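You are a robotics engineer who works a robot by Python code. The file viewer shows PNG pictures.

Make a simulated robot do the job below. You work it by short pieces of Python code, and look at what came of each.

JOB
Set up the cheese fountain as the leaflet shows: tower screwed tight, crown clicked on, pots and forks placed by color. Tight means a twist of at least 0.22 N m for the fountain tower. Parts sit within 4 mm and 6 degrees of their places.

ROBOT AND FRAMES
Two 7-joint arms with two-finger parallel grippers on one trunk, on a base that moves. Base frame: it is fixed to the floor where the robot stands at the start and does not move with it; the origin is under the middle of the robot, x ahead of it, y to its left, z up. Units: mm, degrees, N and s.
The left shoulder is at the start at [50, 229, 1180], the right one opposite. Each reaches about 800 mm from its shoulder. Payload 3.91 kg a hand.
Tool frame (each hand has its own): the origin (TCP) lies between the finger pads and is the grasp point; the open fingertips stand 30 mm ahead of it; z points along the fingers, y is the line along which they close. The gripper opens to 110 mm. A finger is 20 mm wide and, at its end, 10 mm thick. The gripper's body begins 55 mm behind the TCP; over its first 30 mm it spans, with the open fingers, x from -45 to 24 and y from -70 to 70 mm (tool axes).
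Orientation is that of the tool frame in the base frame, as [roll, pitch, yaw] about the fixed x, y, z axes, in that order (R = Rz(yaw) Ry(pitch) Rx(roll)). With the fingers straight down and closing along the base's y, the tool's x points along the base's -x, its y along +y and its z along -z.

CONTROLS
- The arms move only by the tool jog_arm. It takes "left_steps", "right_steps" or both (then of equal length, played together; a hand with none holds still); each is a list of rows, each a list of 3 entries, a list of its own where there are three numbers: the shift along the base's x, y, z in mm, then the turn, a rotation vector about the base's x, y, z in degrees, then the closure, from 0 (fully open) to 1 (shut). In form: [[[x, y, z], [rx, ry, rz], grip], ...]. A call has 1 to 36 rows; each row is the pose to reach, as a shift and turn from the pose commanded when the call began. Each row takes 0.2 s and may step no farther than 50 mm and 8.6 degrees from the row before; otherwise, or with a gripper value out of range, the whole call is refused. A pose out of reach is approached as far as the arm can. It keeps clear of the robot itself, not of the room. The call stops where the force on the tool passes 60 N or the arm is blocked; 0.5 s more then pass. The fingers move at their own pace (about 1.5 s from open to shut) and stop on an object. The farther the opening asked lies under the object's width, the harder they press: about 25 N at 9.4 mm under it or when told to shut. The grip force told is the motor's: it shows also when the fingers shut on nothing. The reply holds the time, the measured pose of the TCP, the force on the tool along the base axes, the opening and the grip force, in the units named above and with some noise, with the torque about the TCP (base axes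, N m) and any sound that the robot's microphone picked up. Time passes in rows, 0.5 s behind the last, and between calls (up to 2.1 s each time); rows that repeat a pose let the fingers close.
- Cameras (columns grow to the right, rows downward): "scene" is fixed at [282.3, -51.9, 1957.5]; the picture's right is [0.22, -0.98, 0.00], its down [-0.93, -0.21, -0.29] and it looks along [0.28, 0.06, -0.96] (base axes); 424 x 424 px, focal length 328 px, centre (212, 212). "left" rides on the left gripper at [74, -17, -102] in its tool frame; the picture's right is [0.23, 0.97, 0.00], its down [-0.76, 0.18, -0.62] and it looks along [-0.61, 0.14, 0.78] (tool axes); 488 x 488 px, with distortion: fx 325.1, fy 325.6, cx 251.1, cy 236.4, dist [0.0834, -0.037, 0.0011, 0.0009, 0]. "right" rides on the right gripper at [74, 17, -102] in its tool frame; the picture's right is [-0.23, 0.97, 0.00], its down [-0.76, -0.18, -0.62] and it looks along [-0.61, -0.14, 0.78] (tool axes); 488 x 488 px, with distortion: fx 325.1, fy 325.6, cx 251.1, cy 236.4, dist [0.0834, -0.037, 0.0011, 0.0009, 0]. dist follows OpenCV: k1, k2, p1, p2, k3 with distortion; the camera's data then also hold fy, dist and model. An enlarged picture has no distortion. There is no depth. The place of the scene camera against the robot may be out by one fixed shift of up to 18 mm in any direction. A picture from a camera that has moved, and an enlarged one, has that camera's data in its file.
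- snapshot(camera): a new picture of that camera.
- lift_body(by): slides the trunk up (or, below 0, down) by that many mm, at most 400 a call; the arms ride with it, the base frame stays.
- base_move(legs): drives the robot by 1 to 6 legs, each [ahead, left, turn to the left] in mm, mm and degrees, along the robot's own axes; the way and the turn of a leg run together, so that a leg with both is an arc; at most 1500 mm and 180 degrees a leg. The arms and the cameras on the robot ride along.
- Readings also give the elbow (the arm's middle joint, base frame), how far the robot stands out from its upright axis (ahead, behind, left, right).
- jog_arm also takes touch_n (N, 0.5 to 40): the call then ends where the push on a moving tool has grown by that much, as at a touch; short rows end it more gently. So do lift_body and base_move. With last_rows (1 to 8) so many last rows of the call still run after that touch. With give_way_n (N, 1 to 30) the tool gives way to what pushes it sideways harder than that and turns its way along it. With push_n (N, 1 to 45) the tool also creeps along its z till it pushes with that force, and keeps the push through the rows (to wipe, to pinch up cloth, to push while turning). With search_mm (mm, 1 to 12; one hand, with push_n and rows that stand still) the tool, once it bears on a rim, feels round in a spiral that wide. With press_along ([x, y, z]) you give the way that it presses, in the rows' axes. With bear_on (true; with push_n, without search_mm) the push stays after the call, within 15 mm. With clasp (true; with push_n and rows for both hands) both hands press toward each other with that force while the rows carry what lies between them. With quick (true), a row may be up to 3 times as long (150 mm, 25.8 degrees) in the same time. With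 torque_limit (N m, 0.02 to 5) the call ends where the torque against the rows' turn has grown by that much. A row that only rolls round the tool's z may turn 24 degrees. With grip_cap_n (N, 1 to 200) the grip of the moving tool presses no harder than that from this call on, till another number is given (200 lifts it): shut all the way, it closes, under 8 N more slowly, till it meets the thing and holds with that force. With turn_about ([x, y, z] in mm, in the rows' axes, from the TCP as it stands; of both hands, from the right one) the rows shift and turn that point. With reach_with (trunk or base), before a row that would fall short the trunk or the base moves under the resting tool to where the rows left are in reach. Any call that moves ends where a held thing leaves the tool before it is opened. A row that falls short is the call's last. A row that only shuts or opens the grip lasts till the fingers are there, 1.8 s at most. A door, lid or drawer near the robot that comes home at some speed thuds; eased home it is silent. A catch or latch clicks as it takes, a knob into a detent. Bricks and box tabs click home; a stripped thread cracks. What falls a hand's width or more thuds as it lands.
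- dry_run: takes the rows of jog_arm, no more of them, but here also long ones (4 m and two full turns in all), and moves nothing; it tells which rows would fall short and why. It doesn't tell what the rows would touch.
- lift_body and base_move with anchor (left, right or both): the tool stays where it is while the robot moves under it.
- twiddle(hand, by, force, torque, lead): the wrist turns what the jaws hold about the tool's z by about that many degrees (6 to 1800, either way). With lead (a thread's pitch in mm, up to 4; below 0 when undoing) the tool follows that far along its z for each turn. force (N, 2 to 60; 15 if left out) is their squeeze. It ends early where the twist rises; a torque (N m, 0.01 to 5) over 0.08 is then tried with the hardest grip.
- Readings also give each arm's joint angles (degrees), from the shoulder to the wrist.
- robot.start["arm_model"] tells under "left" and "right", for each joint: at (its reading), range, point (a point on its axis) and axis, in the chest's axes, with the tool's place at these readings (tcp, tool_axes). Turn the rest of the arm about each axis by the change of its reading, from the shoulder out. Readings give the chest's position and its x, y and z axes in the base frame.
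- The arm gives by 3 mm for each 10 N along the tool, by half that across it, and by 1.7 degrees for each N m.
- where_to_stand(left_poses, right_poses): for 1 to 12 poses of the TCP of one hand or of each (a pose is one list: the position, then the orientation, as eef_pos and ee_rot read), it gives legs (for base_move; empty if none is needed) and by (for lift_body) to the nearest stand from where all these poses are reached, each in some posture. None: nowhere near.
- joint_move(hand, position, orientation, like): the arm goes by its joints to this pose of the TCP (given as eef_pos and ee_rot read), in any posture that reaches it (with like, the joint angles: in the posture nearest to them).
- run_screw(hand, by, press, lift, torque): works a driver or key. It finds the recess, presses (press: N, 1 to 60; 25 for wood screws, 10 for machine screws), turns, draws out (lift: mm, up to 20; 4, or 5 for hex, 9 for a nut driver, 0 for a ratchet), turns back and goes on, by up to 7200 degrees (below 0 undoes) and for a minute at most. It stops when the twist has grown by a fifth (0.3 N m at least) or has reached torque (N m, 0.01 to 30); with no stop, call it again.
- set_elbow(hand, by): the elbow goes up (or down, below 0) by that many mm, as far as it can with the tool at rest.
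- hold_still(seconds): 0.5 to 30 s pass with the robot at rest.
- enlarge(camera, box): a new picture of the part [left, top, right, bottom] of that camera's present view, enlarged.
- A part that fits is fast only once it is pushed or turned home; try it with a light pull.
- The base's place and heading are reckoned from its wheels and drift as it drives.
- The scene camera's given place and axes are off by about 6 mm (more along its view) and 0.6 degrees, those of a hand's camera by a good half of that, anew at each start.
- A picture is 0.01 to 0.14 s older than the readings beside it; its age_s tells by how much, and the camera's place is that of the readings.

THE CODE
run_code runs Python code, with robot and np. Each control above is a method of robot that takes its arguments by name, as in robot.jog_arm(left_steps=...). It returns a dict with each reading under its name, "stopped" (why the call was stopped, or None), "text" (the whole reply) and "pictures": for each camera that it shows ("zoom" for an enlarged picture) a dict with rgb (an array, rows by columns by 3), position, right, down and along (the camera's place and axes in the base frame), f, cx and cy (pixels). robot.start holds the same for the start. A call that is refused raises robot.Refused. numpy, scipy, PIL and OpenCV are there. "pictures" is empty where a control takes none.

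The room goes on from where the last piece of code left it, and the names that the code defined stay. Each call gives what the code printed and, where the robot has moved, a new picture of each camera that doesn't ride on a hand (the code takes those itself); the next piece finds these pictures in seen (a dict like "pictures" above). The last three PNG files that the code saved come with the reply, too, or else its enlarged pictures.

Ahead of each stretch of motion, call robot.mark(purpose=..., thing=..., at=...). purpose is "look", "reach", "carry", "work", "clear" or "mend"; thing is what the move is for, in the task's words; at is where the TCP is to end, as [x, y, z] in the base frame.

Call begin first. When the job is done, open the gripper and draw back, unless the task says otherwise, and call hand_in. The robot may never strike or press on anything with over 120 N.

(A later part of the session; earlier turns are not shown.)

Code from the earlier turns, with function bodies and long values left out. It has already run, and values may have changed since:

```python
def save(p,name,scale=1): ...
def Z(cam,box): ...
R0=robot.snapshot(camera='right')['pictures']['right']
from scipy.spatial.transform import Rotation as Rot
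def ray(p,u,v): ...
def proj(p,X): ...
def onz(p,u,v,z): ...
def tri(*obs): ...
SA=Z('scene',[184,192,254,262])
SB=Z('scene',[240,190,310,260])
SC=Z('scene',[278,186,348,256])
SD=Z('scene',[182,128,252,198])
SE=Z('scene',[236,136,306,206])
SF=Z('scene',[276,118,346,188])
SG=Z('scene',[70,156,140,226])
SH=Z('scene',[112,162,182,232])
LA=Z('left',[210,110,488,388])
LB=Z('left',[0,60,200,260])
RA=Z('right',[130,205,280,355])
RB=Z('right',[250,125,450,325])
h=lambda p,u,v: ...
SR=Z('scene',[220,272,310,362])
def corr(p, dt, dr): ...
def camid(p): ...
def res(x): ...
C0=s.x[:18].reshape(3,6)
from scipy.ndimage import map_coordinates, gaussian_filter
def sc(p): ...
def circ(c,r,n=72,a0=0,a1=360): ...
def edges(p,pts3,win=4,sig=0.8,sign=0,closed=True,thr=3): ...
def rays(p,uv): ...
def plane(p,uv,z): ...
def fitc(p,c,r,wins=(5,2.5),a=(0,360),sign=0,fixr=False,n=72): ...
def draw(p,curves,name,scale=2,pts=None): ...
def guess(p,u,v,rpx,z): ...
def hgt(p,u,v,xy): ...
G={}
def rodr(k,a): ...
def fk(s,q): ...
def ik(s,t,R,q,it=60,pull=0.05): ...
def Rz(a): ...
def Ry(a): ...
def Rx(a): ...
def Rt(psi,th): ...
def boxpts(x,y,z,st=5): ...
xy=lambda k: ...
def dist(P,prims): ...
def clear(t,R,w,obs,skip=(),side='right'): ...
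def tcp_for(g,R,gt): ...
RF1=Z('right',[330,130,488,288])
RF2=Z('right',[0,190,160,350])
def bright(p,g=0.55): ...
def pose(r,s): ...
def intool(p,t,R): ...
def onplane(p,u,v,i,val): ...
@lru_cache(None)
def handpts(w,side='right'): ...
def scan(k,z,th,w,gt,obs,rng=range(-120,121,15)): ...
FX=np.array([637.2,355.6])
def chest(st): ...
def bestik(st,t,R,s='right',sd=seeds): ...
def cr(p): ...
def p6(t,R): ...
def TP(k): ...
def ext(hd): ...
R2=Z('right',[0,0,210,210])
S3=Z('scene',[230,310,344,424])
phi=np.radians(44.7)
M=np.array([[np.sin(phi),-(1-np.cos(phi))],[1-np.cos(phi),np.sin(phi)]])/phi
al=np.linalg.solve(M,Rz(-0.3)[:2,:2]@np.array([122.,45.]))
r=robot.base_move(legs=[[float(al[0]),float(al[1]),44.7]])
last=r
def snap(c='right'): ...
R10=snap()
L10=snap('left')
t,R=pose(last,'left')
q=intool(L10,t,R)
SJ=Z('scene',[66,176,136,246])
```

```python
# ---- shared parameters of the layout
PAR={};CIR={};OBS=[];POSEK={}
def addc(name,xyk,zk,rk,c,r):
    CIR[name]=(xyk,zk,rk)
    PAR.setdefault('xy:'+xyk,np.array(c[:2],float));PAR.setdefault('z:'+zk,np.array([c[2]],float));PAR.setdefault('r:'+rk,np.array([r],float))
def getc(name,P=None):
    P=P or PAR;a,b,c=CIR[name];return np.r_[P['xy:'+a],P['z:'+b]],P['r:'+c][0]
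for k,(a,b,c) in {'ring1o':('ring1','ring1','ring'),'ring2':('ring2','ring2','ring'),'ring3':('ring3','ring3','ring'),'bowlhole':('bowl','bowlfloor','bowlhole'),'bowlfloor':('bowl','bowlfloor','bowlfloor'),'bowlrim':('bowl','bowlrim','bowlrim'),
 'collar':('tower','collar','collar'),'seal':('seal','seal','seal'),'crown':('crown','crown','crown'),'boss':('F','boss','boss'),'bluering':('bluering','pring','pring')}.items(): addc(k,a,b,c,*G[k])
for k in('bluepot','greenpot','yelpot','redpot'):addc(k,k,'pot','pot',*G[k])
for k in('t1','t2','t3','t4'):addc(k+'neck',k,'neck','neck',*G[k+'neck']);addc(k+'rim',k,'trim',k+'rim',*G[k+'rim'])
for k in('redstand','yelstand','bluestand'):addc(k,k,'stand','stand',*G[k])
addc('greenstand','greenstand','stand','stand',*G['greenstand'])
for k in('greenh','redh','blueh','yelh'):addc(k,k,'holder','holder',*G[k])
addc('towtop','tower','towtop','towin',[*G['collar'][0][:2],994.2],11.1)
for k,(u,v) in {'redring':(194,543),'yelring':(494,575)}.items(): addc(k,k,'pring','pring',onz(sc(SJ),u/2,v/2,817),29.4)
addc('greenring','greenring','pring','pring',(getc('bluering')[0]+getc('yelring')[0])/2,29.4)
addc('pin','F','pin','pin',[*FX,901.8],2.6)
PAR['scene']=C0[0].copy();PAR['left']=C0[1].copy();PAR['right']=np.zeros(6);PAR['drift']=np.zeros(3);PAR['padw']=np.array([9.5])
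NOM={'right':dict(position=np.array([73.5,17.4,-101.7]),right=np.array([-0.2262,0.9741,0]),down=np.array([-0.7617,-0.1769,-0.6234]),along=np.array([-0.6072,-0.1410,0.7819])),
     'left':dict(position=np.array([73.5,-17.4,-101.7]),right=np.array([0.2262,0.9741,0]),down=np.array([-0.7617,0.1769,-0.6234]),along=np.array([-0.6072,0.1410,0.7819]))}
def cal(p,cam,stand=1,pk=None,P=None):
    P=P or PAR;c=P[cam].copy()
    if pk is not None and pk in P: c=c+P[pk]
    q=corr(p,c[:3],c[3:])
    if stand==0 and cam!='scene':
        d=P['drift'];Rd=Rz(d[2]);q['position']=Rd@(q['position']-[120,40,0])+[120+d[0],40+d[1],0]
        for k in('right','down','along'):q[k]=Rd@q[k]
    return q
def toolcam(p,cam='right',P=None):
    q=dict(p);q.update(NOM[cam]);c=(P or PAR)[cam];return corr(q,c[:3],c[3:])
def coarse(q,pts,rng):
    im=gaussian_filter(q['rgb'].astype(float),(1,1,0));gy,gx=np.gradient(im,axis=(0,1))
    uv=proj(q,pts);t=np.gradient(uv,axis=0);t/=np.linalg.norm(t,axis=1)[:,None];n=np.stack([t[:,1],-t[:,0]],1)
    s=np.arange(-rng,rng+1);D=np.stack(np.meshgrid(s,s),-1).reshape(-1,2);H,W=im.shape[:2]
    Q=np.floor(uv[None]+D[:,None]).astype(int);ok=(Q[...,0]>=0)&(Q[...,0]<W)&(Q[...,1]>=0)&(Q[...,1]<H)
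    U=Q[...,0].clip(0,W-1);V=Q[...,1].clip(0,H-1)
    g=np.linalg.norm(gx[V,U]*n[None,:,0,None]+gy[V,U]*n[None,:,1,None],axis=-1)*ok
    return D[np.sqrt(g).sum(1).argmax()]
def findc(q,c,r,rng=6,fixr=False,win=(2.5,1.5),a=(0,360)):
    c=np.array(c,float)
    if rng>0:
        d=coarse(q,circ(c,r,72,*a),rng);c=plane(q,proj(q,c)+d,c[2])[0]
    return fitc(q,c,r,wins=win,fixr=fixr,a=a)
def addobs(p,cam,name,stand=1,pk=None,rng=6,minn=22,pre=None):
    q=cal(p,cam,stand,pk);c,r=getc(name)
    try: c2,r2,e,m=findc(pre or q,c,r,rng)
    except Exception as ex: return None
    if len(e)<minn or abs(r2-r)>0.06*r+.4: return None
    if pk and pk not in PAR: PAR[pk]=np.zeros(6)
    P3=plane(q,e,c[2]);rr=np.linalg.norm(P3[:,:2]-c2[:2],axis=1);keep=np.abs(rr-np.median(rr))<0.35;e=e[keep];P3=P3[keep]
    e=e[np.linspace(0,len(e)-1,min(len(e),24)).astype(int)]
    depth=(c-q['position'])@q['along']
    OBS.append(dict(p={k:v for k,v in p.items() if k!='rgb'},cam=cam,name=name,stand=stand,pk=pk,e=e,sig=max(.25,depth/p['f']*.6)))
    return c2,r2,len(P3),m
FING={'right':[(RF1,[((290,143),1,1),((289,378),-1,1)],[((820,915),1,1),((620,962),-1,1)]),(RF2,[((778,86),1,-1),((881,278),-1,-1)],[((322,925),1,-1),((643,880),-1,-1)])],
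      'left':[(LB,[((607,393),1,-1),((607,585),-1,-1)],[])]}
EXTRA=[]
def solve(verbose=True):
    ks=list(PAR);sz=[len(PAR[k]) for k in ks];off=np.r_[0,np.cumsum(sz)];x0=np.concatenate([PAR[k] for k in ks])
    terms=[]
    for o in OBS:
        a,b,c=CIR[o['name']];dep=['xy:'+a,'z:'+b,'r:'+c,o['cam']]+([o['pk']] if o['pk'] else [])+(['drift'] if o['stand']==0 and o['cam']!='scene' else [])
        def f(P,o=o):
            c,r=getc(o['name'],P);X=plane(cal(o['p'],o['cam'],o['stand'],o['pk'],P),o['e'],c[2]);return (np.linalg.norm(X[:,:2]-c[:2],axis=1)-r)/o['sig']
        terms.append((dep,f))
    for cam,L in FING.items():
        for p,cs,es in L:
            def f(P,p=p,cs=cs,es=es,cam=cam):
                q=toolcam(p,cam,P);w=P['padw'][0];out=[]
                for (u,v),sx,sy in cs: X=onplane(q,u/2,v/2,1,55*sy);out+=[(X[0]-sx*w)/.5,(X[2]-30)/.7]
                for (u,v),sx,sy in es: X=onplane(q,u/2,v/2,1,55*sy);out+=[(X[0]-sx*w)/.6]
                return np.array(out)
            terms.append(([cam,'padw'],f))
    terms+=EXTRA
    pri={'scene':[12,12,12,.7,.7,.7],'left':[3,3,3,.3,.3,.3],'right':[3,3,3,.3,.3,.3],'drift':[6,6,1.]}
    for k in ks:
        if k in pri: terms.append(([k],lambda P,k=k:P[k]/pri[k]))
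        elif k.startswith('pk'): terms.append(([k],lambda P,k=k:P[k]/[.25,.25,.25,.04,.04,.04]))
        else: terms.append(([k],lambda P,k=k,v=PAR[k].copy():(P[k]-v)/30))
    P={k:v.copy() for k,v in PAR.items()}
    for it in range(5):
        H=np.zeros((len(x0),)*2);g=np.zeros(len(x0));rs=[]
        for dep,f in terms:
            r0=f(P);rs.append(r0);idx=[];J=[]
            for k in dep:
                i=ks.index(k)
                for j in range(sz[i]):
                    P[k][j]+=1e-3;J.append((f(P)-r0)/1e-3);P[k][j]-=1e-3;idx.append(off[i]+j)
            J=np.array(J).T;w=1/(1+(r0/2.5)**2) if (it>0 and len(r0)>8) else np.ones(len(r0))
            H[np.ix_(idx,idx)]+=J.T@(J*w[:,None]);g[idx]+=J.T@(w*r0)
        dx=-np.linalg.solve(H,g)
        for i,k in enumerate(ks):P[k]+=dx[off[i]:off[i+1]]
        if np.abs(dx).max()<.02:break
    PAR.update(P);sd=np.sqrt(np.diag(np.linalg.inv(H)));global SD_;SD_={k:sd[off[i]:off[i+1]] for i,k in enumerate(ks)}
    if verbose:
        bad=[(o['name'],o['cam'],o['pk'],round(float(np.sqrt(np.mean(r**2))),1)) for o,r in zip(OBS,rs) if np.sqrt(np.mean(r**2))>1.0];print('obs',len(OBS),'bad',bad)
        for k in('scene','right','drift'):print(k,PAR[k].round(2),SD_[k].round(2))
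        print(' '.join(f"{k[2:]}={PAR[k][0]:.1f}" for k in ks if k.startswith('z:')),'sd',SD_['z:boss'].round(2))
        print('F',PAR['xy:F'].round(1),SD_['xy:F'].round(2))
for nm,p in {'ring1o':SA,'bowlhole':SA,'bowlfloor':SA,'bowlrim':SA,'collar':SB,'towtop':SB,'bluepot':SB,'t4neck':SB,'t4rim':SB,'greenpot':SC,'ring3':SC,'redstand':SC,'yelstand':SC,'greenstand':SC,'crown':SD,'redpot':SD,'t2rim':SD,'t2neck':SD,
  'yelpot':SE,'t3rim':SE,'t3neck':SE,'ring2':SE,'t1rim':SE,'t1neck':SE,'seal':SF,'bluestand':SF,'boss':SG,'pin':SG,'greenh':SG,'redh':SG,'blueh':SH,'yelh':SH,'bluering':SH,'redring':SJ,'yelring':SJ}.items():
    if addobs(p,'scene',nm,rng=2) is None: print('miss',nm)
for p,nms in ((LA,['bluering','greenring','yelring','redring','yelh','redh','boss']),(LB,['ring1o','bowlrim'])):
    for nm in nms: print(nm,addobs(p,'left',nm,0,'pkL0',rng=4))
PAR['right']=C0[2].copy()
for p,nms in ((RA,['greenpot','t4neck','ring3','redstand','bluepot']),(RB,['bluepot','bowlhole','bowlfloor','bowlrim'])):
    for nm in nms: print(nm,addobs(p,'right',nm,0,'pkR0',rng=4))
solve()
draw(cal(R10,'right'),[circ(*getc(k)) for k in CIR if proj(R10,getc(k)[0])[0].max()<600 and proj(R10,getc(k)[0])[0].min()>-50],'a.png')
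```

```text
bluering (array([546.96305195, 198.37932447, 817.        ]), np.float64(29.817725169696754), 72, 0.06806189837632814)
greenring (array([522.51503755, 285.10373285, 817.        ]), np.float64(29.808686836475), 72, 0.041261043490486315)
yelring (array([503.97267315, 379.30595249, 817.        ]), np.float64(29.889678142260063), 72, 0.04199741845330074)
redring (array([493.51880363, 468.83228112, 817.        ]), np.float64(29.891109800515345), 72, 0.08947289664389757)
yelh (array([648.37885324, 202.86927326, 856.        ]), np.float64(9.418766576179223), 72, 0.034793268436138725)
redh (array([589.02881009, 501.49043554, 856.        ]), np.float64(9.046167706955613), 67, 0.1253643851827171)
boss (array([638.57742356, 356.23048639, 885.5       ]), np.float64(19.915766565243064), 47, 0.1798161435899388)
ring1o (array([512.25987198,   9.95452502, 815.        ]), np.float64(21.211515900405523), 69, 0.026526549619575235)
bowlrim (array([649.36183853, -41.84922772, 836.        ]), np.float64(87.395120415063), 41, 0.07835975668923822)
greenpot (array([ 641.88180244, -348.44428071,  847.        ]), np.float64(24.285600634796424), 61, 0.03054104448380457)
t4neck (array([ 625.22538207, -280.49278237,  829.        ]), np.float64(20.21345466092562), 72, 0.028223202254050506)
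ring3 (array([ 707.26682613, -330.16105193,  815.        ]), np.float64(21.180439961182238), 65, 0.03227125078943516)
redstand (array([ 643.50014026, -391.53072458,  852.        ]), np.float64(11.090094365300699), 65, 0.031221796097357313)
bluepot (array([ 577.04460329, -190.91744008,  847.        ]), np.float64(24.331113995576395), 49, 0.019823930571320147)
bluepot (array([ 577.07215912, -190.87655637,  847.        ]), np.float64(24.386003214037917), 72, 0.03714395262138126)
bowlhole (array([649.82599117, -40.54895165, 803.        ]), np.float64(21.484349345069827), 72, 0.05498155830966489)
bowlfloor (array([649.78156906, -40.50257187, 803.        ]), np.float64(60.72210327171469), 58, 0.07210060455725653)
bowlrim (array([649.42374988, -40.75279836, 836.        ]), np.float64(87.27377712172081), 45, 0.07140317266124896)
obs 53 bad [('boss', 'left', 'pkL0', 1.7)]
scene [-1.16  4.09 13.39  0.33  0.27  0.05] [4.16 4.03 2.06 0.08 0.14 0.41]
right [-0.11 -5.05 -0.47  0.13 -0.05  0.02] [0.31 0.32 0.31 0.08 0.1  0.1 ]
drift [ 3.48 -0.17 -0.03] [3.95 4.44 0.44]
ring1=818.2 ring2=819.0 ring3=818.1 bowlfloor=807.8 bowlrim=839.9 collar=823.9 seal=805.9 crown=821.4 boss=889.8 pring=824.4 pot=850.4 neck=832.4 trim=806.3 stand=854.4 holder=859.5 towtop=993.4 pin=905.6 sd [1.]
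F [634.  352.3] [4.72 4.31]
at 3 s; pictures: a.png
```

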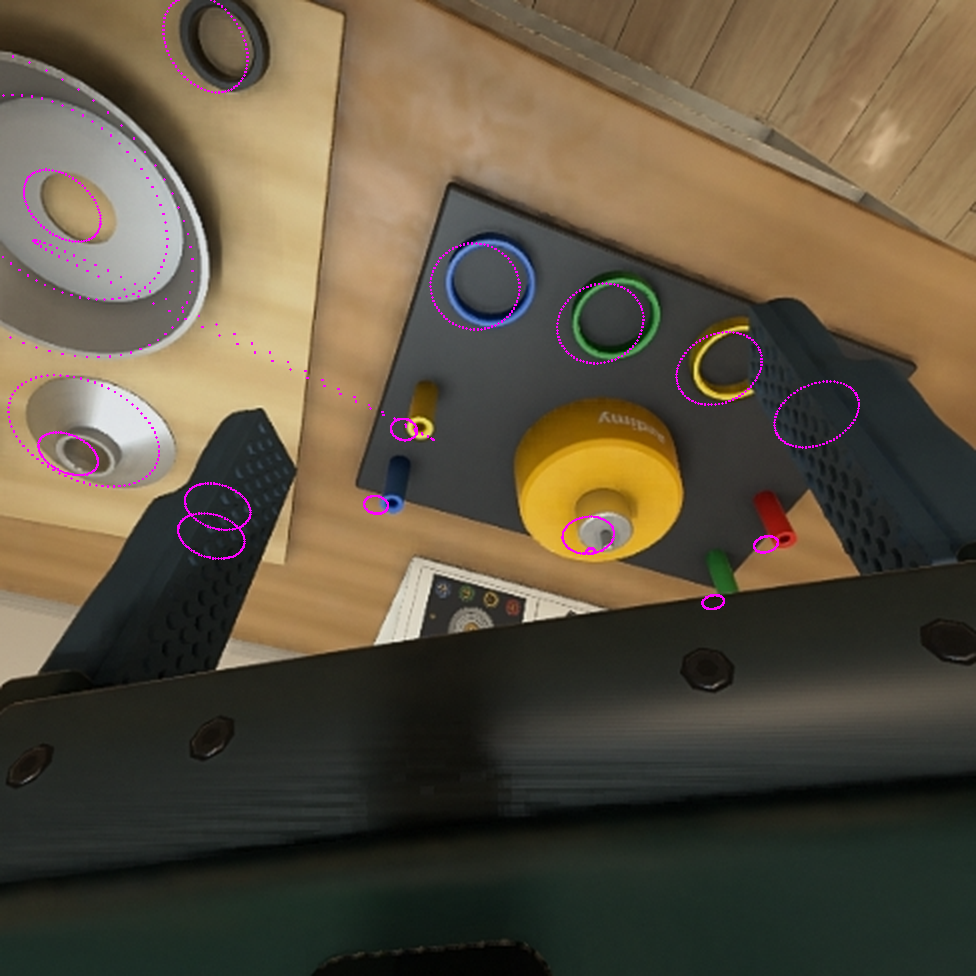

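```python
q=cal(R10,'right');dl=np.mean([onz(q,u/2,v/2,getc(k)[0][2])-getc(k)[0] for k,(u,v) in {'bluering':(490,283),'yelh':(421,426),'boss':(606,531),'redh':(784,539),'bowlhole':(79,207)}.items()],0);print(dl)
npk=[0];ZP={}
def zoomat(cam,p,c,r,mn=82,k=1.35):
    q=cal(p,cam);uv=proj(q,circ(c,r,24));W=p['rgb'].shape[0]
    if ((np.array(c)-q['position'])@q['along'])<30 or (np.array(c)-q['position'])@q['along']/np.linalg.norm(np.array(c)-q['position'])<0.6: return None
    m=(uv.min(0)+uv.max(0))/2;s=min(W,max(mn if cam!='scene' else 70,(uv.max(0)-uv.min(0)).max()*k+10))
    if m.min()<0 or m.max()>W: return None
    a=np.clip(m-s/2,0,W-s);return Z(cam,[a[0],a[1],a[0]+s,a[1]+s])
def observe(names,cam='right',shift=None,rng=8,show=None,minn=24):
    p=snap(cam);pk=None
    if cam!='scene': npk[0]+=1;pk=f'pk{npk[0]}'
    out=[]
    for nm in names:
        c,r=getc(nm);z=zoomat(cam,p,c+(shift if shift is not None else 0),r)
        if z is None: out.append(nm+':out');continue
        pre=None
        if shift is not None: pre=cal(z,cam);pre['position']=pre['position']-shift
        ZP[nm]=z;o=addobs(z,cam,nm,1,pk,rng=rng,pre=pre,minn=minn)
        out.append(nm+':miss' if o is None else f'{nm}:{(o[0]-c)[:2].round(1)} dr{o[1]-r:.2f} n{o[2]}')
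    print(' | '.join(out));return p,pk
p,pk=observe(['bluering','greenring','yelring','yelh','blueh','redh','boss','ring1o','bowlhole','bowlfloor','bowlrim','t2neck','t2rim'],shift=dl,rng=12)
solve()
def overlay(p,cam,name,pk=None,extra=[],scale=2):
    q=cal(p,cam,1,pk);cv=[]
    for k in CIR:
        c,r=getc(k);d=c-q['position']
        if d@q['along']/np.linalg.norm(d)>0.62 and k not in GONE: cv.append(circ(c,r,48))
    draw(q,cv+extra,name,scale)
GONE=set()
overlay(p,'right','a.png',pk); overlay(ZP['boss'],'right','b.png',pk); overlay(ZP['t2rim'],'right','c.png',pk)
```

```text
[-9.17425821  7.60789849  0.        ]
bluering:[ 1.8 -0.4] dr-0.11 n2 | greenring:[ 0.7 -0.7] dr-0.13 n2 | yelring:[-0.6 -0.8] dr-0.08 n0 | yelh:[1.8 1. ] dr0.00 n2 | blueh:[1.7 2. ] dr-0.03 n2 | redh:[-2.1  0.9] dr-0.03 n2 | boss:[0.2 1.5] dr0.16 n2 | ring1o:[0.9 1.7] dr0.02 n1 | bowlhole:[2.3 1.7] dr-0.03 n2 | bowlfloor:[5.1 0.8] dr0.01 n0 | bowlrim:[5.2 0.8] dr0.10 n2 | t2neck:miss | t2rim:[4.2 3.3] dr0.05 n2
numpy/_core/fromnumeric.py:3860: RuntimeWarning: Mean of empty slice.
  return _methods._mean(a, axis=axis, dtype=dtype,
numpy/_core/_methods.py:144: RuntimeWarning: invalid value encountered in scalar divide
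  ret = ret.dtype.type(ret / rcount)
obs 65 bad [('boss', 'left', 'pkL0', 1.9), ('boss', 'right', 'pk1', 2.1), ('ring1o', 'right', 'pk1', 4.0), ('bowlhole', 'right', 'pk1', 2.3), ('bowlrim', 'right', 'pk1', 3.6)]
scene [-8.37  9.48 11.5   0.36  0.13 -0.49] [1.35 1.64 1.58 0.08 0.07 0.13]
right [ 0.05 -4.92 -0.48  0.17 -0.11  0.08] [0.27 0.3  0.31 0.06 0.09 0.1 ]
drift [-4.12  3.47  0.62] [0.85 0.83 0.08]
ring1=817.6 ring2=817.8 ring3=817.6 bowlfloor=807.3 bowlrim=839.5 collar=823.1 seal=802.9 crown=820.2 boss=890.1 pring=824.1 pot=850.0 neck=832.1 trim=806.0 stand=854.1 holder=859.3 towtop=992.5 pin=905.9 sd [0.86]
F [623.6 361.4] [0.91 0.78]
at 3 s; pictures: a.png, b.png, c.png
```

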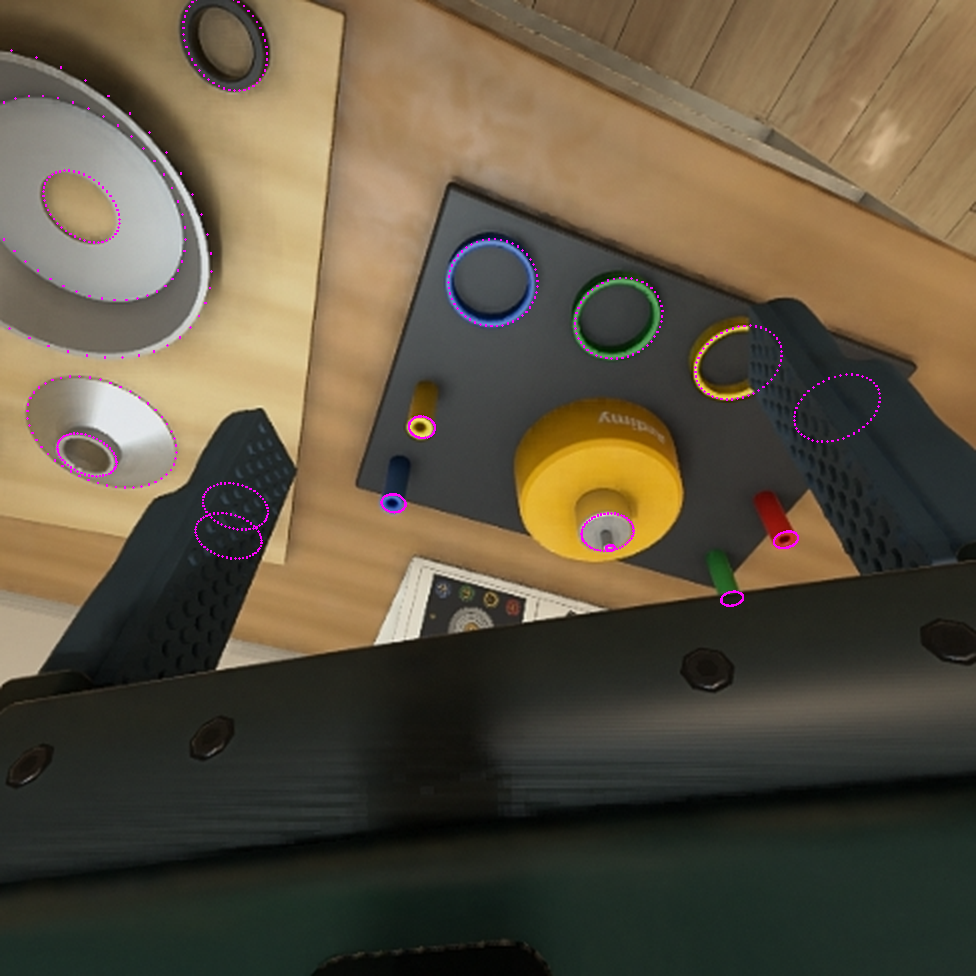

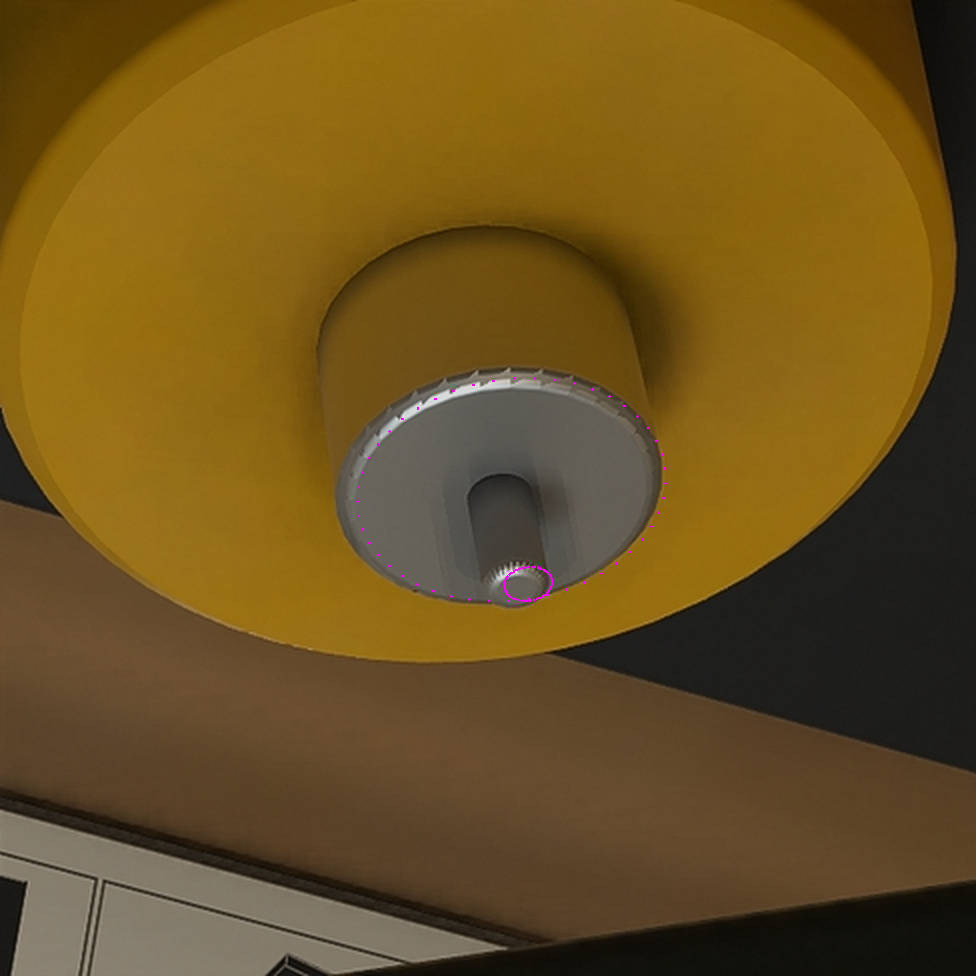

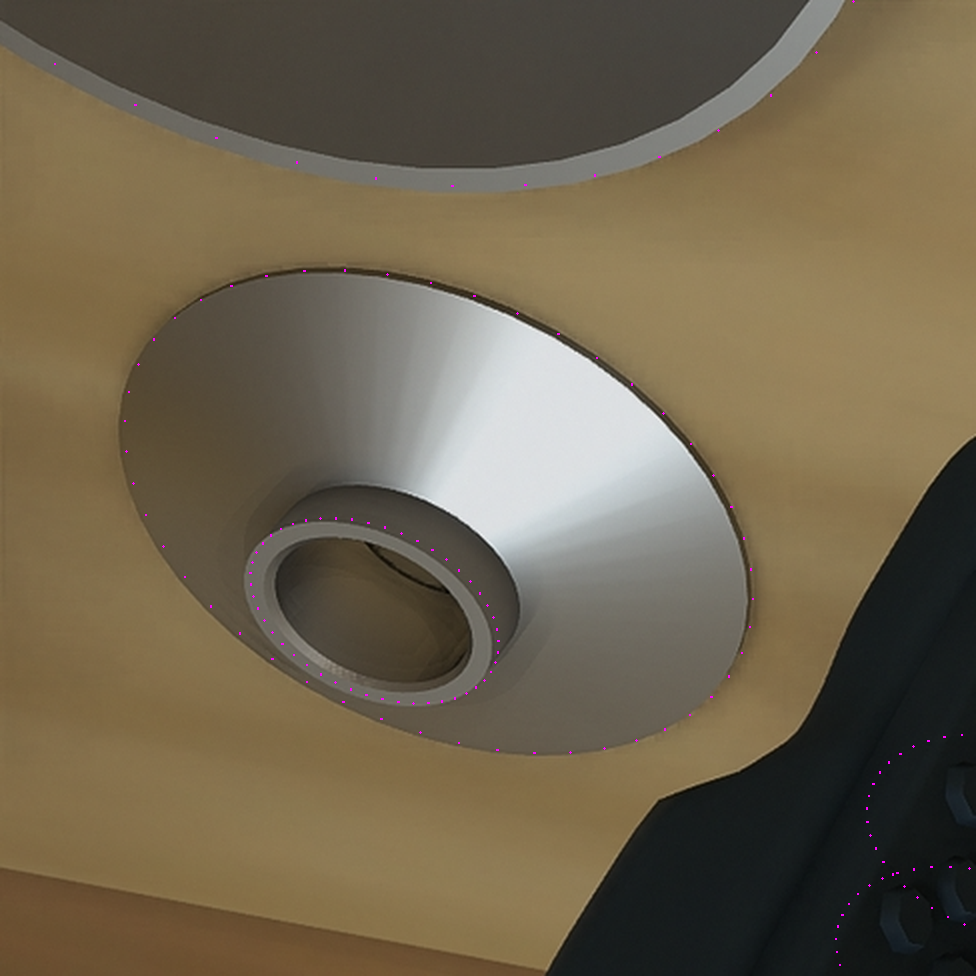

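```python
OBS[:]=[o for o in OBS if o['pk']!='pk1' and not(o['name'] in('boss','pin'))];PAR.pop('pk1')
q=cal(ZP['boss'],'right');Fc=PAR['xy:F']
z0=hgt(q,478,226,Fc-19.5*(Fc-q['position'][:2])/np.linalg.norm(Fc-q['position'][:2]));print(z0)
qs=cal(SG,'scene');c,r=guess(qs,617,364,200,z0[0]);c,r,e,m=fitc(qs,c,r,wins=(2.5,1.5));print(c,r,len(e),m)
addc('basetop','F','basetop','basetop',c,r)
print(addobs(SG,'scene','basetop',rng=4),addobs(LA,'left','basetop',0,'pkL0',rng=4))
p,pk=observe(['bluering','greenring','yelring','yelh','blueh','redh','basetop','ring1o','bowlhole','bowlfloor','bowlrim','t2neck','t2rim'],rng=8)
solve()
overlay(ZP['basetop'],'right','b.png',pk); overlay(SG,'scene','a.png')
```

```text
(np.float64(862.6), 1.9)
[623.95398754 361.60905447 862.6       ] 58.151374633944066 55 0.04182559975159705
(array([624.62844306, 362.30222252, 862.6       ]), np.float64(58.89354191004015), 38, 0.22346509128334802) (array([623.49836257, 361.33780232, 862.6       ]), np.float64(58.085546212203624), 43, 0.08355064847364702)
bluering:[ 1.3 -1.2] dr-0.11 n72 | greenring:[ 1.2 -1.2] dr-0.13 n72 | yelring:[ 0.8 -1.2] dr-0.09 n46 | yelh:[ 1.4 -1. ] dr-0.01 n72 | blueh:[ 1.3 -0.8] dr-0.04 n72 | redh:[ 0.8 -0.5] dr-0.03 n69 | basetop:[ 1.1 -0.9] dr-0.05 n62 | ring1o:[-1.7  0.9] dr0.03 n34 | bowlhole:[ 2.1 -1.3] dr0.07 n72 | bowlfloor:[ 2.1 -1.4] dr0.04 n54 | bowlrim:[ 2.1 -1.3] dr0.14 n43 | t2neck:[ 1.6 -0.7] dr-0.01 n72 | t2rim:[ 1.4 -0.7] dr0.05 n70
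obs 65 bad [('ring1o', 'scene', None, 2.3), ('ring1o', 'left', 'pkL0', 1.5), ('bowlrim', 'left', 'pkL0', 1.2), ('basetop', 'scene', None, 1.1), ('ring1o', 'right', 'pk2', 8.6)]
scene [-7.17  6.65 11.82  0.27  0.13 -0.43] [1.14 1.35 1.52 0.07 0.06 0.12]
right [ 0.27 -4.96 -0.48  0.11 -0.17  0.21] [0.25 0.28 0.31 0.05 0.08 0.09]
drift [-3.8   2.44  0.68] [0.74 0.67 0.07]
ring1=818.1 ring2=814.3 ring3=818.5 bowlfloor=808.8 bowlrim=840.6 collar=823.8 seal=803.7 crown=821.0 boss=890.1 pring=823.6 pot=850.7 neck=832.7 trim=806.6 stand=854.6 holder=860.0 towtop=993.7 pin=905.9 basetop=860.0 sd [30.]
F [627.2 362.1] [0.76 0.71]
at 3 s; pictures: b.png, a.png
```

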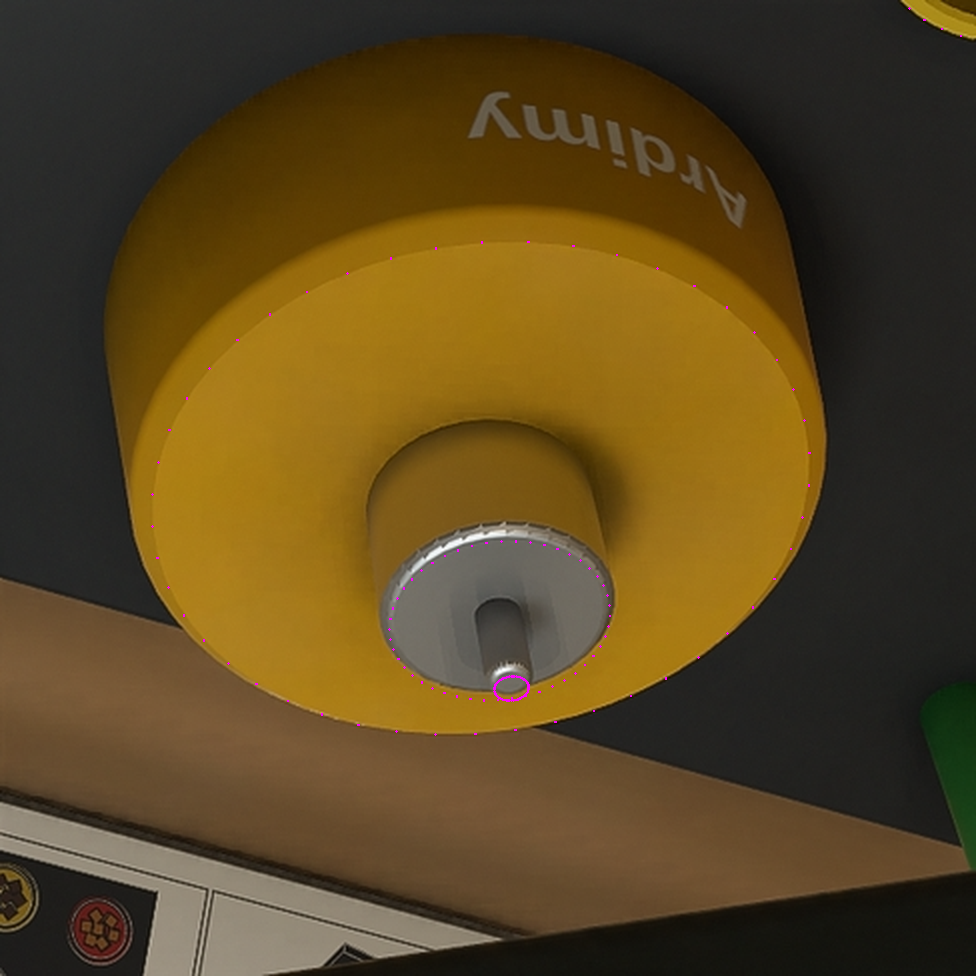

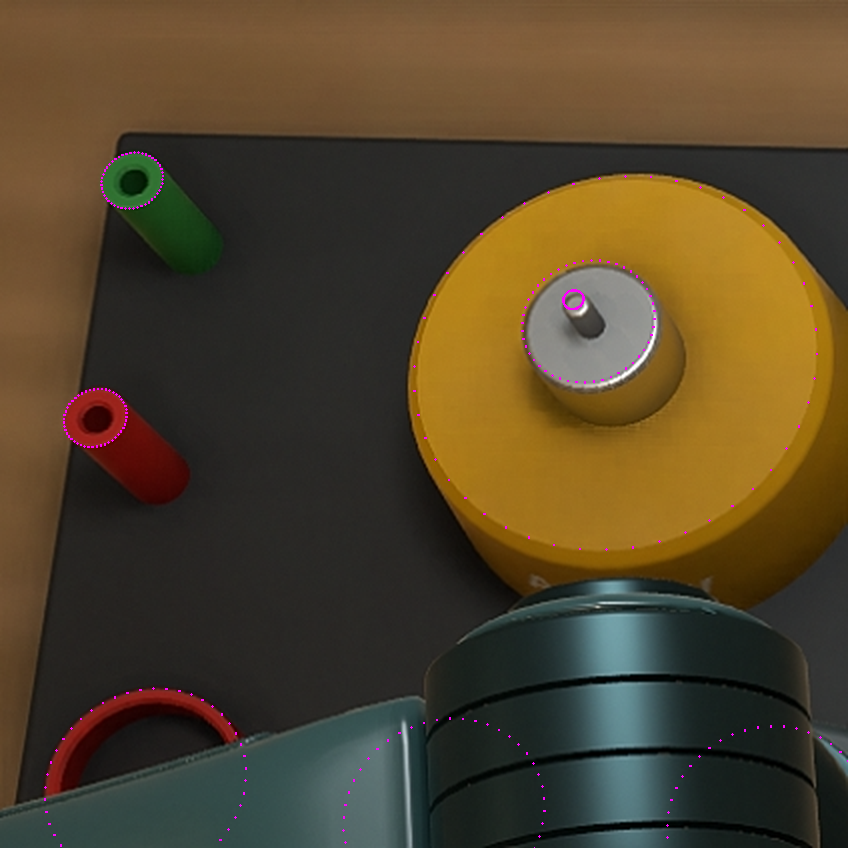

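```python
OBS[:]=[o for o in OBS if not((o['name']=='ring1o' and o['pk']=='pk2') or (o['name']=='basetop' and o['cam']=='scene'))]
solve();print(addobs(SG,'scene','basetop',rng=0));solve()
print('pin',tri(h(cal(SG,'scene'),577,305),h(cal(LA,'left',0,'pkL0'),493,618),h(cal(ZP['boss'],'right',1,pk),515,583)))
Fc=PAR['xy:F'];q=cal(ZP['boss'],'right',1,pk)
print('pin top',hgt(q,515,583,Fc),'pin foot',hgt(q,500,497,Fc))
overlay(SG,'scene','a.png')
print({k:(PAR[k]*2).round(1) for k in PAR if k.startswith('r:')})
```

```text
obs 63 bad []
scene [-4.56  5.65 11.53  0.25  0.02 -0.63] [1.16 1.38 1.52 0.07 0.06 0.12]
right [ 0.03 -5.04 -0.46  0.12 -0.1   0.07] [0.25 0.28 0.3  0.05 0.08 0.09]
drift [-2.37  0.98  0.74] [0.75 0.67 0.07]
ring1=818.1 ring2=818.4 ring3=818.2 bowlfloor=808.1 bowlrim=840.1 collar=824.4 seal=804.6 crown=821.7 boss=890.1 pring=823.8 pot=850.3 neck=832.3 trim=806.2 stand=854.3 holder=859.5 towtop=994.6 pin=905.9 basetop=861.8 sd [30.]
F [625.3 360.9] [1.   0.99]
(array([625.30883126, 360.92905271, 861.84138782]), np.float64(58.22326504649463), 55, 0.03734582192385716)
obs 64 bad []
scene [-4.58  5.71 11.53  0.25  0.02 -0.63] [1.15 1.36 1.51 0.07 0.06 0.12]
right [ 0.03 -5.04 -0.46  0.12 -0.09  0.06] [0.25 0.28 0.3  0.05 0.08 0.09]
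drift [-2.35  0.97  0.74] [0.74 0.67 0.07]
ring1=818.1 ring2=818.5 ring3=818.2 bowlfloor=808.1 bowlrim=840.1 collar=825.0 seal=805.0 crown=822.3 boss=890.1 pring=823.8 pot=850.3 neck=832.3 trim=806.2 stand=854.3 holder=859.6 towtop=995.0 pin=905.9 basetop=861.8 sd [30.]
F [625.3 360.9] [0.76 0.72]
pin (array([626.07804002, 361.40800107, 903.72981115]), [0.13288810559614353, 0.28988825209841557, 0.1580955445175464])
pin top (np.float64(904.7), 0.1) pin foot (np.float64(889.9), 0.0)
{'r:ring': array([42.1]), 'r:bowlhole': array([42.5]), 'r:bowlfloor': array([120.]), 'r:bowlrim': array([172.8]), 'r:collar': array([56.3]), 'r:seal': array([58.6]), 'r:crown': array([54.4]), 'r:boss': array([37.6]), 'r:pring': array([58.3]), 'r:pot': array([48.2]), 'r:neck': array([40.2]), 'r:t1rim': array([128.4]), 'r:t2rim': array([106.4]), 'r:t3rim': array([84.2]), 'r:t4rim': array([62.8]), 'r:stand': array([22.]), 'r:holder': array([18.1]), 'r:towin': array([22.]), 'r:pin': array([5.7]), 'r:basetop': array([116.5])}
at 3 s; pictures: a.png
```

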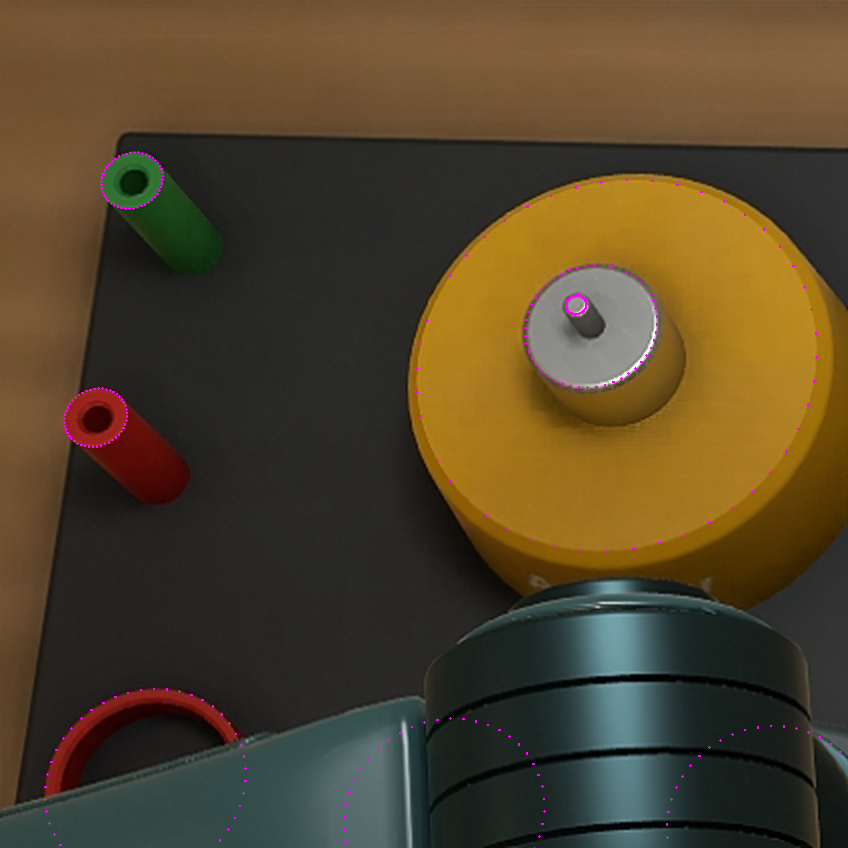

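```python
from scipy.spatial.transform import Slerp
zb=804.2
def XY(k): return PAR['xy:'+k].copy()
PAR['z:seal'][0]=812.;
_q=cal(SF,'scene');AUG=onz(_q,397/2,351/2,zb)[:2];print('auger',AUG,hgt(_q,569,56,AUG))
_c,_r,_e,_m=findc(_q,onz(_q,428/2,505/2,812),29.2,2);PAR['xy:seal']=_c[:2].copy();print(_c,_r)
def mkobs():
    O={'bowl':[(XY('bowl'),62,86.5,zb,840.2)],'tower':[(XY('tower'),28.2,28.2,zb,826),(XY('tower'),14.6,14.6,826,995)],
    'auger':[(AUG,10.5,10.5,zb,976)],'seal':[(XY('seal'),29.3,29.3,zb,812)],'crown':[(XY('crown'),20,27.3,zb,828)],
    'base':[(XY('F'),66,62,808,862),(XY('F'),20,20,862,890),(XY('F'),3.5,3.5,890,904)]}
    for k,R_ in (('t1',64.3),('t2',53.2),('t3',42.2),('t4',31.5)): O[k]=[(XY(k),R_,20.1,zb,823),(XY(k),20.1,20.1,823,832.4)]
    for k in ('ring1','ring2','ring3'): O[k]=[(XY(k),21.1,21.1,zb,818.3)]
    for k in ('bluepot','greenpot','yelpot','redpot'): O[k]=[(XY(k),24.2,24.2,zb,851)]
    for k in ('red','yel','green','blue'):
        O[k+'stand']=[(XY(k+'stand'),11.1,11.1,zb,854.5)];O[k+'fork']=[(XY(k+'stand'),2.5,2.5,854,909),(XY(k+'stand'),8,9,909,965)]
        O[k+'h']=[(XY(k+'h'),9.1,9.1,808,860)];O[k+'ring']=[(XY(k+'ring'),29.2,29.2,808,824)]
    for k in REMOVED: O.pop(k,None)
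    O.update(ADDED());return O
REMOVED=set();ADDED=lambda:{}
def W(t,R,g=None,b=25,v=45): return dict(t=np.array(t,float),R=R,g=g,b=b,v=v)
def gw(w): return float(np.clip(1-w/110,0,1))
GRIP={'right':0.,'left':0.}
def cur(s='right'): return pose(last,s)
def plan(wps,s='right',ref=(0,0,0),vr=7.6,acc=14,start=None):
    t0,R0_=start or cur(s);ref=np.array(ref,float)
    Ps=[t0+R0_@ref]+[w['t']+w['R']@ref for w in wps];Rs=[R0_]+[w['R'] for w in wps];gs=[GRIP[s]]
    for w in wps: gs.append(gs[-1] if w['g'] is None else w['g'])
    n=len(wps);L=[max(np.linalg.norm(Ps[i+1]-Ps[i]),np.degrees(Rot.from_matrix(Rs[i+1]@Rs[i].T).magnitude())*3,1e-3) for i in range(n)]
    def at(i,f):
        return Ps[i]+f*(Ps[i+1]-Ps[i]),Rot.from_rotvec(f*Rot.from_matrix(Rs[i+1]@Rs[i].T).as_rotvec()).as_matrix()@Rs[i],gs[i]+f*(gs[i+1]-gs[i])
    D=[]
    bl=[0]+[min(wps[i]['b'],L[i]*.5,L[i+1]*.5) for i in range(n-1)]+[0]
    for i in range(n):
        f0,f1=bl[i]/L[i],1-bl[i+1]/L[i]
        for f in np.linspace(f0,f1,max(2,int(L[i]*(f1-f0)/2))): D.append((*at(i,f),wps[i]['v']))
        if i<n-1 and bl[i+1]>0:
            for u in np.linspace(0,1,max(4,int(bl[i+1])))[1:-1]:
                a=at(i,f1+(1-f1)*u);b=at(i+1,bl[i+1]/L[i+1]*u)
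                D.append((a[0]+(b[0]-a[0])*u,Rot.from_rotvec(u*Rot.from_matrix(b[1]@a[1].T).as_rotvec()).as_matrix()@a[1],a[2]+(b[2]-a[2])*u,wps[i]['v']*(1-u)+wps[i+1]['v']*u))
    Tt=np.array([d[0]-d[1]@ref for d in D]);Rr=Rot.from_matrix(np.array([d[1] for d in D]));Gg=np.array([d[2] for d in D]);V=np.array([d[3] for d in D],float)
    dp=np.linalg.norm(np.diff(Tt,axis=0),axis=1);da=np.degrees((Rr[1:]*Rr[:-1].inv()).magnitude());ds=np.maximum(np.maximum(dp,da*45/vr*np.minimum(1,V[1:]/45*2)),1e-6)
    v=V.copy();v[0]=v[-1]=2
    for i in range(1,len(v)): v[i]=min(v[i],np.sqrt(v[i-1]**2+2*acc*ds[i-1]))
    for i in range(len(v)-2,-1,-1): v[i]=min(v[i],np.sqrt(v[i+1]**2+2*acc*ds[i]))
    dt=np.maximum(ds/((v[1:]+v[:-1])/2),da/vr);tt=np.r_[0,np.cumsum(dt)];N=max(1,int(np.ceil(tt[-1])));ts=np.linspace(0,tt[-1],N+1)[1:]
    keep=np.r_[True,np.diff(tt)>1e-9];sl=Slerp(tt[keep],Rr[keep])
    return [(np.array([np.interp(x,tt,Tt[:,j]) for j in range(3)]),sl(min(x,tt[keep][-1])).as_matrix(),float(np.interp(x,tt,Gg))) for x in ts]
def rows(pl,s='right',base=None):
    t0,R0_=base or cur(s)
    return [[[round(float(a),2) for a in t-t0],[round(float(a),3) for a in np.degrees(Rot.from_matrix(R@R0_.T).as_rotvec())],round(float(np.clip(g,0,1)),4)] for t,R,g in pl]
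def chestnow(): return np.array(last['chest position'],float),np.array(last['chest axes'],float).T
def check(pl,s='right',held=None,skip=(),ignore=(),w=None,q=None,dry=True,lift=0):
    O={k:v for k,v in mkobs().items() if k not in ignore};c,Rc=chestnow();c=c+[0,0,lift];q=np.array(last[s+'_joint angles'] if q is None else q,float);worst={};mg=999;em=0
    def note(tag,k,d,i):
        if d<worst.get((tag,k),(1e9,))[0]: worst[(tag,k)]=(round(float(d),1),i)
    for i,(t,R,g) in enumerate(pl):
        q,err,m=ik(s,Rc.T@(t-c),Rc.T@R,q,it=11,pull=0.01);mg=min(mg,m);em=max(em,err)
        P=fk(s,q)[2]@Rc.T+c;ww=int(round((110*(1-g) if w is None else max(w,110*(1-g)))/2)*2)
        f,b=handpts(ww,s);f=f@R.T+t;b=b@R.T+t
        arm=np.r_[np.linspace(P[1],P[3],8),np.linspace(P[3],P[5],12)]
        for k,pr in O.items():
            note('arm',k,dist(arm,pr)-55,i)
            if np.linalg.norm(pr[0][0]-t[:2])>330: continue
            note('body',k,dist(b,pr),i)
            if k not in skip: note('fing',k,dist(f,pr),i)
            if held is not None and k not in skip: note('held',k,dist(held@R.T+t,pr),i)
        note('fing','board',f[:,2].min()-zb,i);note('body','board',b[:,2].min()-zb,i)
    ws=sorted(worst.items(),key=lambda x:x[1][0])[:6]
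    print(f'{len(pl)} rows; ik err {em:.1f} margin {mg:.0f} q_end',q.round(),'elbow',P[3].round(),'|',' '.join(f'{a}/{k}:{d}@{i}' for (a,k),(d,i) in ws))
    if dry and len(pl)<=36: print('dry:',robot.dry_run(**{s+'_steps':rows(pl,s)})['text'][:600])
    return q
def brief(r,s='right'):
    t,R=pose(r,s);print('t',r['time'],'stop',r['stopped'],'tcp',t,'w',r[s+'_width'],'gf',r[s+'_grip_force'],'F',r[s+'_wrist_force'],'T',r[s+'_ft_torque'],'q',r[s+'_joint angles'],'elb',r[s+'_elbow'],'chest',r['chest position'])
    known=('time','left_','right_','trunk','robot x','stands','chest')
    ex=[l for l in r['text'].split('\n') if not l.startswith(known)]
    if ex: print('  >>',' / '.join(ex))
def run(pl,s='right',**kw):
    global last
    out=None
    while pl:
        n=len(pl);k=n if n<=36 else int(np.ceil(n/np.ceil(n/36)));part,pl=pl[:k],pl[k:]
        out=robot.jog_arm(**{s+'_steps':rows(part,s)},**kw);last=out;GRIP[s]=part[-1][2];brief(out,s)
        t,R=pose(out,s);print('  err',(t-part[-1][0]).round(1),np.degrees(Rot.from_matrix(R@part[-1][1].T).as_rotvec()).round(2))
        if out['stopped']: break
    return out
def mark(p,th,at): robot.mark(purpose=p,thing=th,at=[round(float(a),1) for a in at])
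SL_=34.4
def bowlpose(psi,c,dz=0,depth=25):
    R=Rt(psi,SL_)@Rz(90);d=np.array([np.cos(np.radians(psi)),np.sin(np.radians(psi)),0])
    rim=np.r_[c,840.1+dz]-84.2*d
    return rim+R[:,2]*(depth-30),R
tb,Rb=bowlpose(-40,XY('bowl'));print(tb,Rb.round(2),cur()[1].round(2))
pl=plan([W(tb-Rb[:,2]*55,Rb,gw(30))]);q=check(pl)
check(plan([W(tb,Rb,gw(22))],start=(tb-Rb[:,2]*55,Rb)),q=q,skip=('bowl',),dry=False);
```

```text
auger [ 966.68634049 -277.13755186] (np.float64(974.2), 0.5)
[ 911.0950922  -293.19361676  812.        ] 29.123096447515557
[573.93553885  23.24247711 844.22556749] [[-0.64 -0.63  0.43]
 [-0.77  0.53 -0.36]
 [ 0.   -0.56 -0.83]] [[-0.69 -0.72 -0.  ]
 [-0.72  0.69 -0.  ]
 [ 0.    0.   -1.  ]]
10 rows; ik err 0.0 margin 2 q_end [  78.   59. -109.  134.   56. -108.   76.] elbow [ 624. -129. 1137.] | fing/bowl:31.5@9 fing/ring1:38.5@9 fing/board:46.5@9 arm/tower:87.6@9 body/ring1:95.1@9 body/board:95.8@9
dry: every row is in reach
4 rows; ik err 0.0 margin 9 q_end [  74.   62. -113.  129.   48. -100.   72.] elbow [ 617. -150. 1127.] | fing/board:3.4@3 fing/ring1:20.5@1 body/ring1:42.1@3 body/board:50.4@3 body/bowl:58.7@3 arm/tower:68.8@3
at 3 s; pictures: scene
```

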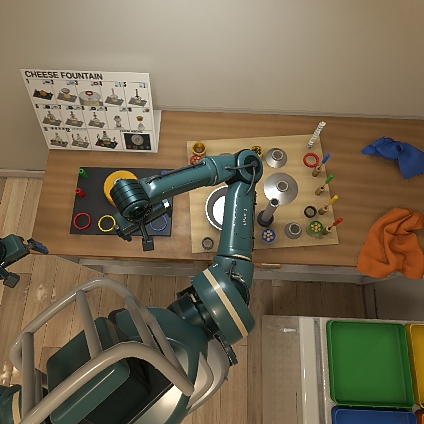

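```python
for psi in (-70,-20,10,40,70,100):
    tb,Rb=bowlpose(psi,XY('bowl'));print('psi',psi)
    pl=plan([W(tb-Rb[:,2]*55,Rb,gw(30)),W(tb,Rb,gw(22))]);q=check(pl,skip=('bowl',),dry=False)
    for p2 in (50,):
        t2,R2=bowlpose(p2,XY('F'),dz=57.6)
        check(plan([W(tb+[0,0,110],Rb),W(t2+[0,0,55],R2),W(t2,R2)],start=(tb,Rb)),q=q,skip=('bowl',),w=4,dry=False)
```

```text
psi -70
11 rows; ik err 0.0 margin 1 q_end [  76.   56. -107.  110.   69. -100.   85.] elbow [ 624. -118. 1129.] | fing/board:3.4@10 body/board:50.4@10 body/bowl:58.7@10 body/yelh:63.5@10 body/bluering:66.3@10 fing/ring1:79.5@9
22 rows; ik err 0.0 margin 3 q_end [  87.   43. -110.  115.   41.  -64.   -5.] elbow [ 628.  -41. 1160.] | fing/board:-12.7@0 fing/base:16.2@21 fing/greenring:16.6@21 fing/bluering:34.2@21 body/board:59.2@0 body/bowl:65.9@0
psi -20
11 rows; ik err 37.3 margin 0 q_end [  65.   71. -112.  139.   28.  -97.   57.] elbow [ 599. -202. 1123.] | fing/board:3.4@10 fing/ring1:18.8@9 body/ring1:36.5@10 body/board:50.4@10 body/bowl:58.7@10 arm/tower:62.6@10
16 rows; ik err 49.2 margin 0 q_end [ 77.  45. -98. 115.  39. -69. -11.] elbow [ 625.  -54. 1124.] | fing/board:-13.2@0 fing/ring1:-7.0@0 fing/base:16.2@15 fing/greenring:16.6@15 fing/bluering:34.2@15 body/ring1:44.7@0
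psi 10
13 rows; ik err 172.3 margin 0 q_end [  47.   93. -109.  144.   -1.  -72.   30.] elbow [ 542. -294. 1174.] | fing/board:3.4@12 fing/ring1:44.5@11 body/board:50.4@12 body/ring1:55.5@12 body/bowl:58.7@12 body/bluepot:74.3@12
14 rows; ik err 165.5 margin 0 q_end [ 62.  45. -81. 115.  36. -75. -20.] elbow [ 612.  -67. 1074.] | fing/board:-12.7@0 fing/base:16.2@13 fing/greenring:16.6@13 fing/bluering:34.2@13 fing/ring1:40.7@0 arm/tower:57.7@9
psi 40
16 rows; ik err 193.2 margin 0 q_end [  74.  119. -130.  137.    3.  -28.  -17.] elbow [ 426. -367. 1207.] | fing/board:3.4@15 body/bluepot:25.2@15 fing/bluepot:39.7@13 body/tower:41.2@15 body/board:50.4@15 body/bowl:58.7@15
15 rows; ik err 84.7 margin 0 q_end [ 55.  43. -72. 115.  33. -78. -25.] elbow [ 602.  -71. 1048.] | fing/board:-12.8@0 fing/base:16.2@14 fing/greenring:16.6@14 body/bluepot:28.9@0 fing/bluering:34.2@14 arm/tower:35.6@10
psi 70
20 rows; ik err 109.6 margin 0 q_end [  78.  122. -123.  120.  107.  -20. -141.] elbow [ 413. -372. 1201.] | body/tower:-0.8@19 fing/board:3.4@19 body/bluepot:3.6@19 fing/tower:10.4@18 fing/bluepot:13.1@17 arm/tower:14.2@19
16 rows; ik err 0.0 margin 2 q_end [ 67.  45. -86. 115.  37. -73. -17.] elbow [ 617.  -63. 1089.] | fing/bluepot:-15.8@0 fing/board:-13.1@0 body/tower:-0.8@1 fing/tower:6.2@0 body/bluepot:11.9@0 arm/tower:15.4@0
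psi 100
23 rows; ik err 42.1 margin 0 q_end [ 113.  121. -133.  100.  110.  -61. -172.] elbow [ 429. -359. 1110.] | body/tower:-14.3@19 fing/tower:-14.2@18 arm/tower:-0.0@22 fing/board:3.4@22 body/bluepot:33.4@22 body/board:50.4@22
16 rows; ik err 0.2 margin 0 q_end [  84.   44. -106.  115.   41.  -65.   -7.] elbow [ 628.  -45. 1148.] | body/tower:-13.9@1 fing/board:-12.9@0 fing/tower:-10.8@1 arm/tower:1.6@0 fing/base:16.2@15 fing/greenring:16.6@15
at 3 s; pictures: none, as the robot has not moved
```

```python
PSB=-62
tb,Rb=bowlpose(PSB,XY('bowl'),depth=24)
pl=plan([W(tb-Rb[:,2]*50,Rb,gw(18))]);q=check(pl)
mark('reach','bowl',tb);run(pl)
def mountcheck(p):
    t,R=cur();q=intool(p,t,R);print('mount',q['position'].round(2),q['along'].round(4))
p,pk=observe(['bowlhole','bowlfloor','bowlrim','t2neck','t2rim','ring2','t1neck','t1rim','collar','bluepot','t4neck','ring1o','t3neck','yelpot','greenpot','ring3'],rng=6);mountcheck(p)
overlay(p,'right','a.png',pk)
```

```text
10 rows; ik err 0.0 margin 2 q_end [  80.   54. -106.  118.   70. -106.   85.] elbow [ 627. -105. 1142.] | fing/bowl:25.6@9 fing/board:46.6@9 fing/ring1:73.5@9 body/bluering:78.8@9 body/yelh:87.1@9 body/board:92.5@9
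dry: every row is in reach
t 5.3 stop None tcp [586.3  69.6 887.3] w 18.2 gf 0.0 F [0.6, -0.1, -0.2] T [-0.01, 0.01, 0.04] q [85.5, 53.2, -112.3, 117.6, 72.4, -102.8, 86.0] elb [629.2, -100.0, 1154.8] chest [121.7, 46.1, 1182.0]
  >> right joints allow a turn about the tool's z of: [90.0, -260.0]
  err [0.1 0.  1. ] [0.22 0.01 0.1 ]
bowlhole:[ 1.4 -1.1] dr0.10 n72 | bowlfloor:[ 1.3 -1. ] dr0.24 n40 | bowlrim:[ 1.7 -1.3] dr0.46 n50 | t2neck:miss | t2rim:miss | ring2:[ 1.4 -1. ] dr0.02 n54 | t1neck:[ 1.3 -1.3] dr0.05 n52 | t1rim:[ 1.3 -1.2] dr0.19 n46 | collar:miss | bluepot:out | t4neck:out | ring1o:out | t3neck:[ 2.1 -1.7] dr0.02 n68 | yelpot:[ 3.3 -2. ] dr0.15 n62 | greenpot:out | ring3:out
mount [  73.1    18.89 -100.65] [-0.6067 -0.1417  0.7822]
at 5 s; pictures: scene, a.png
```

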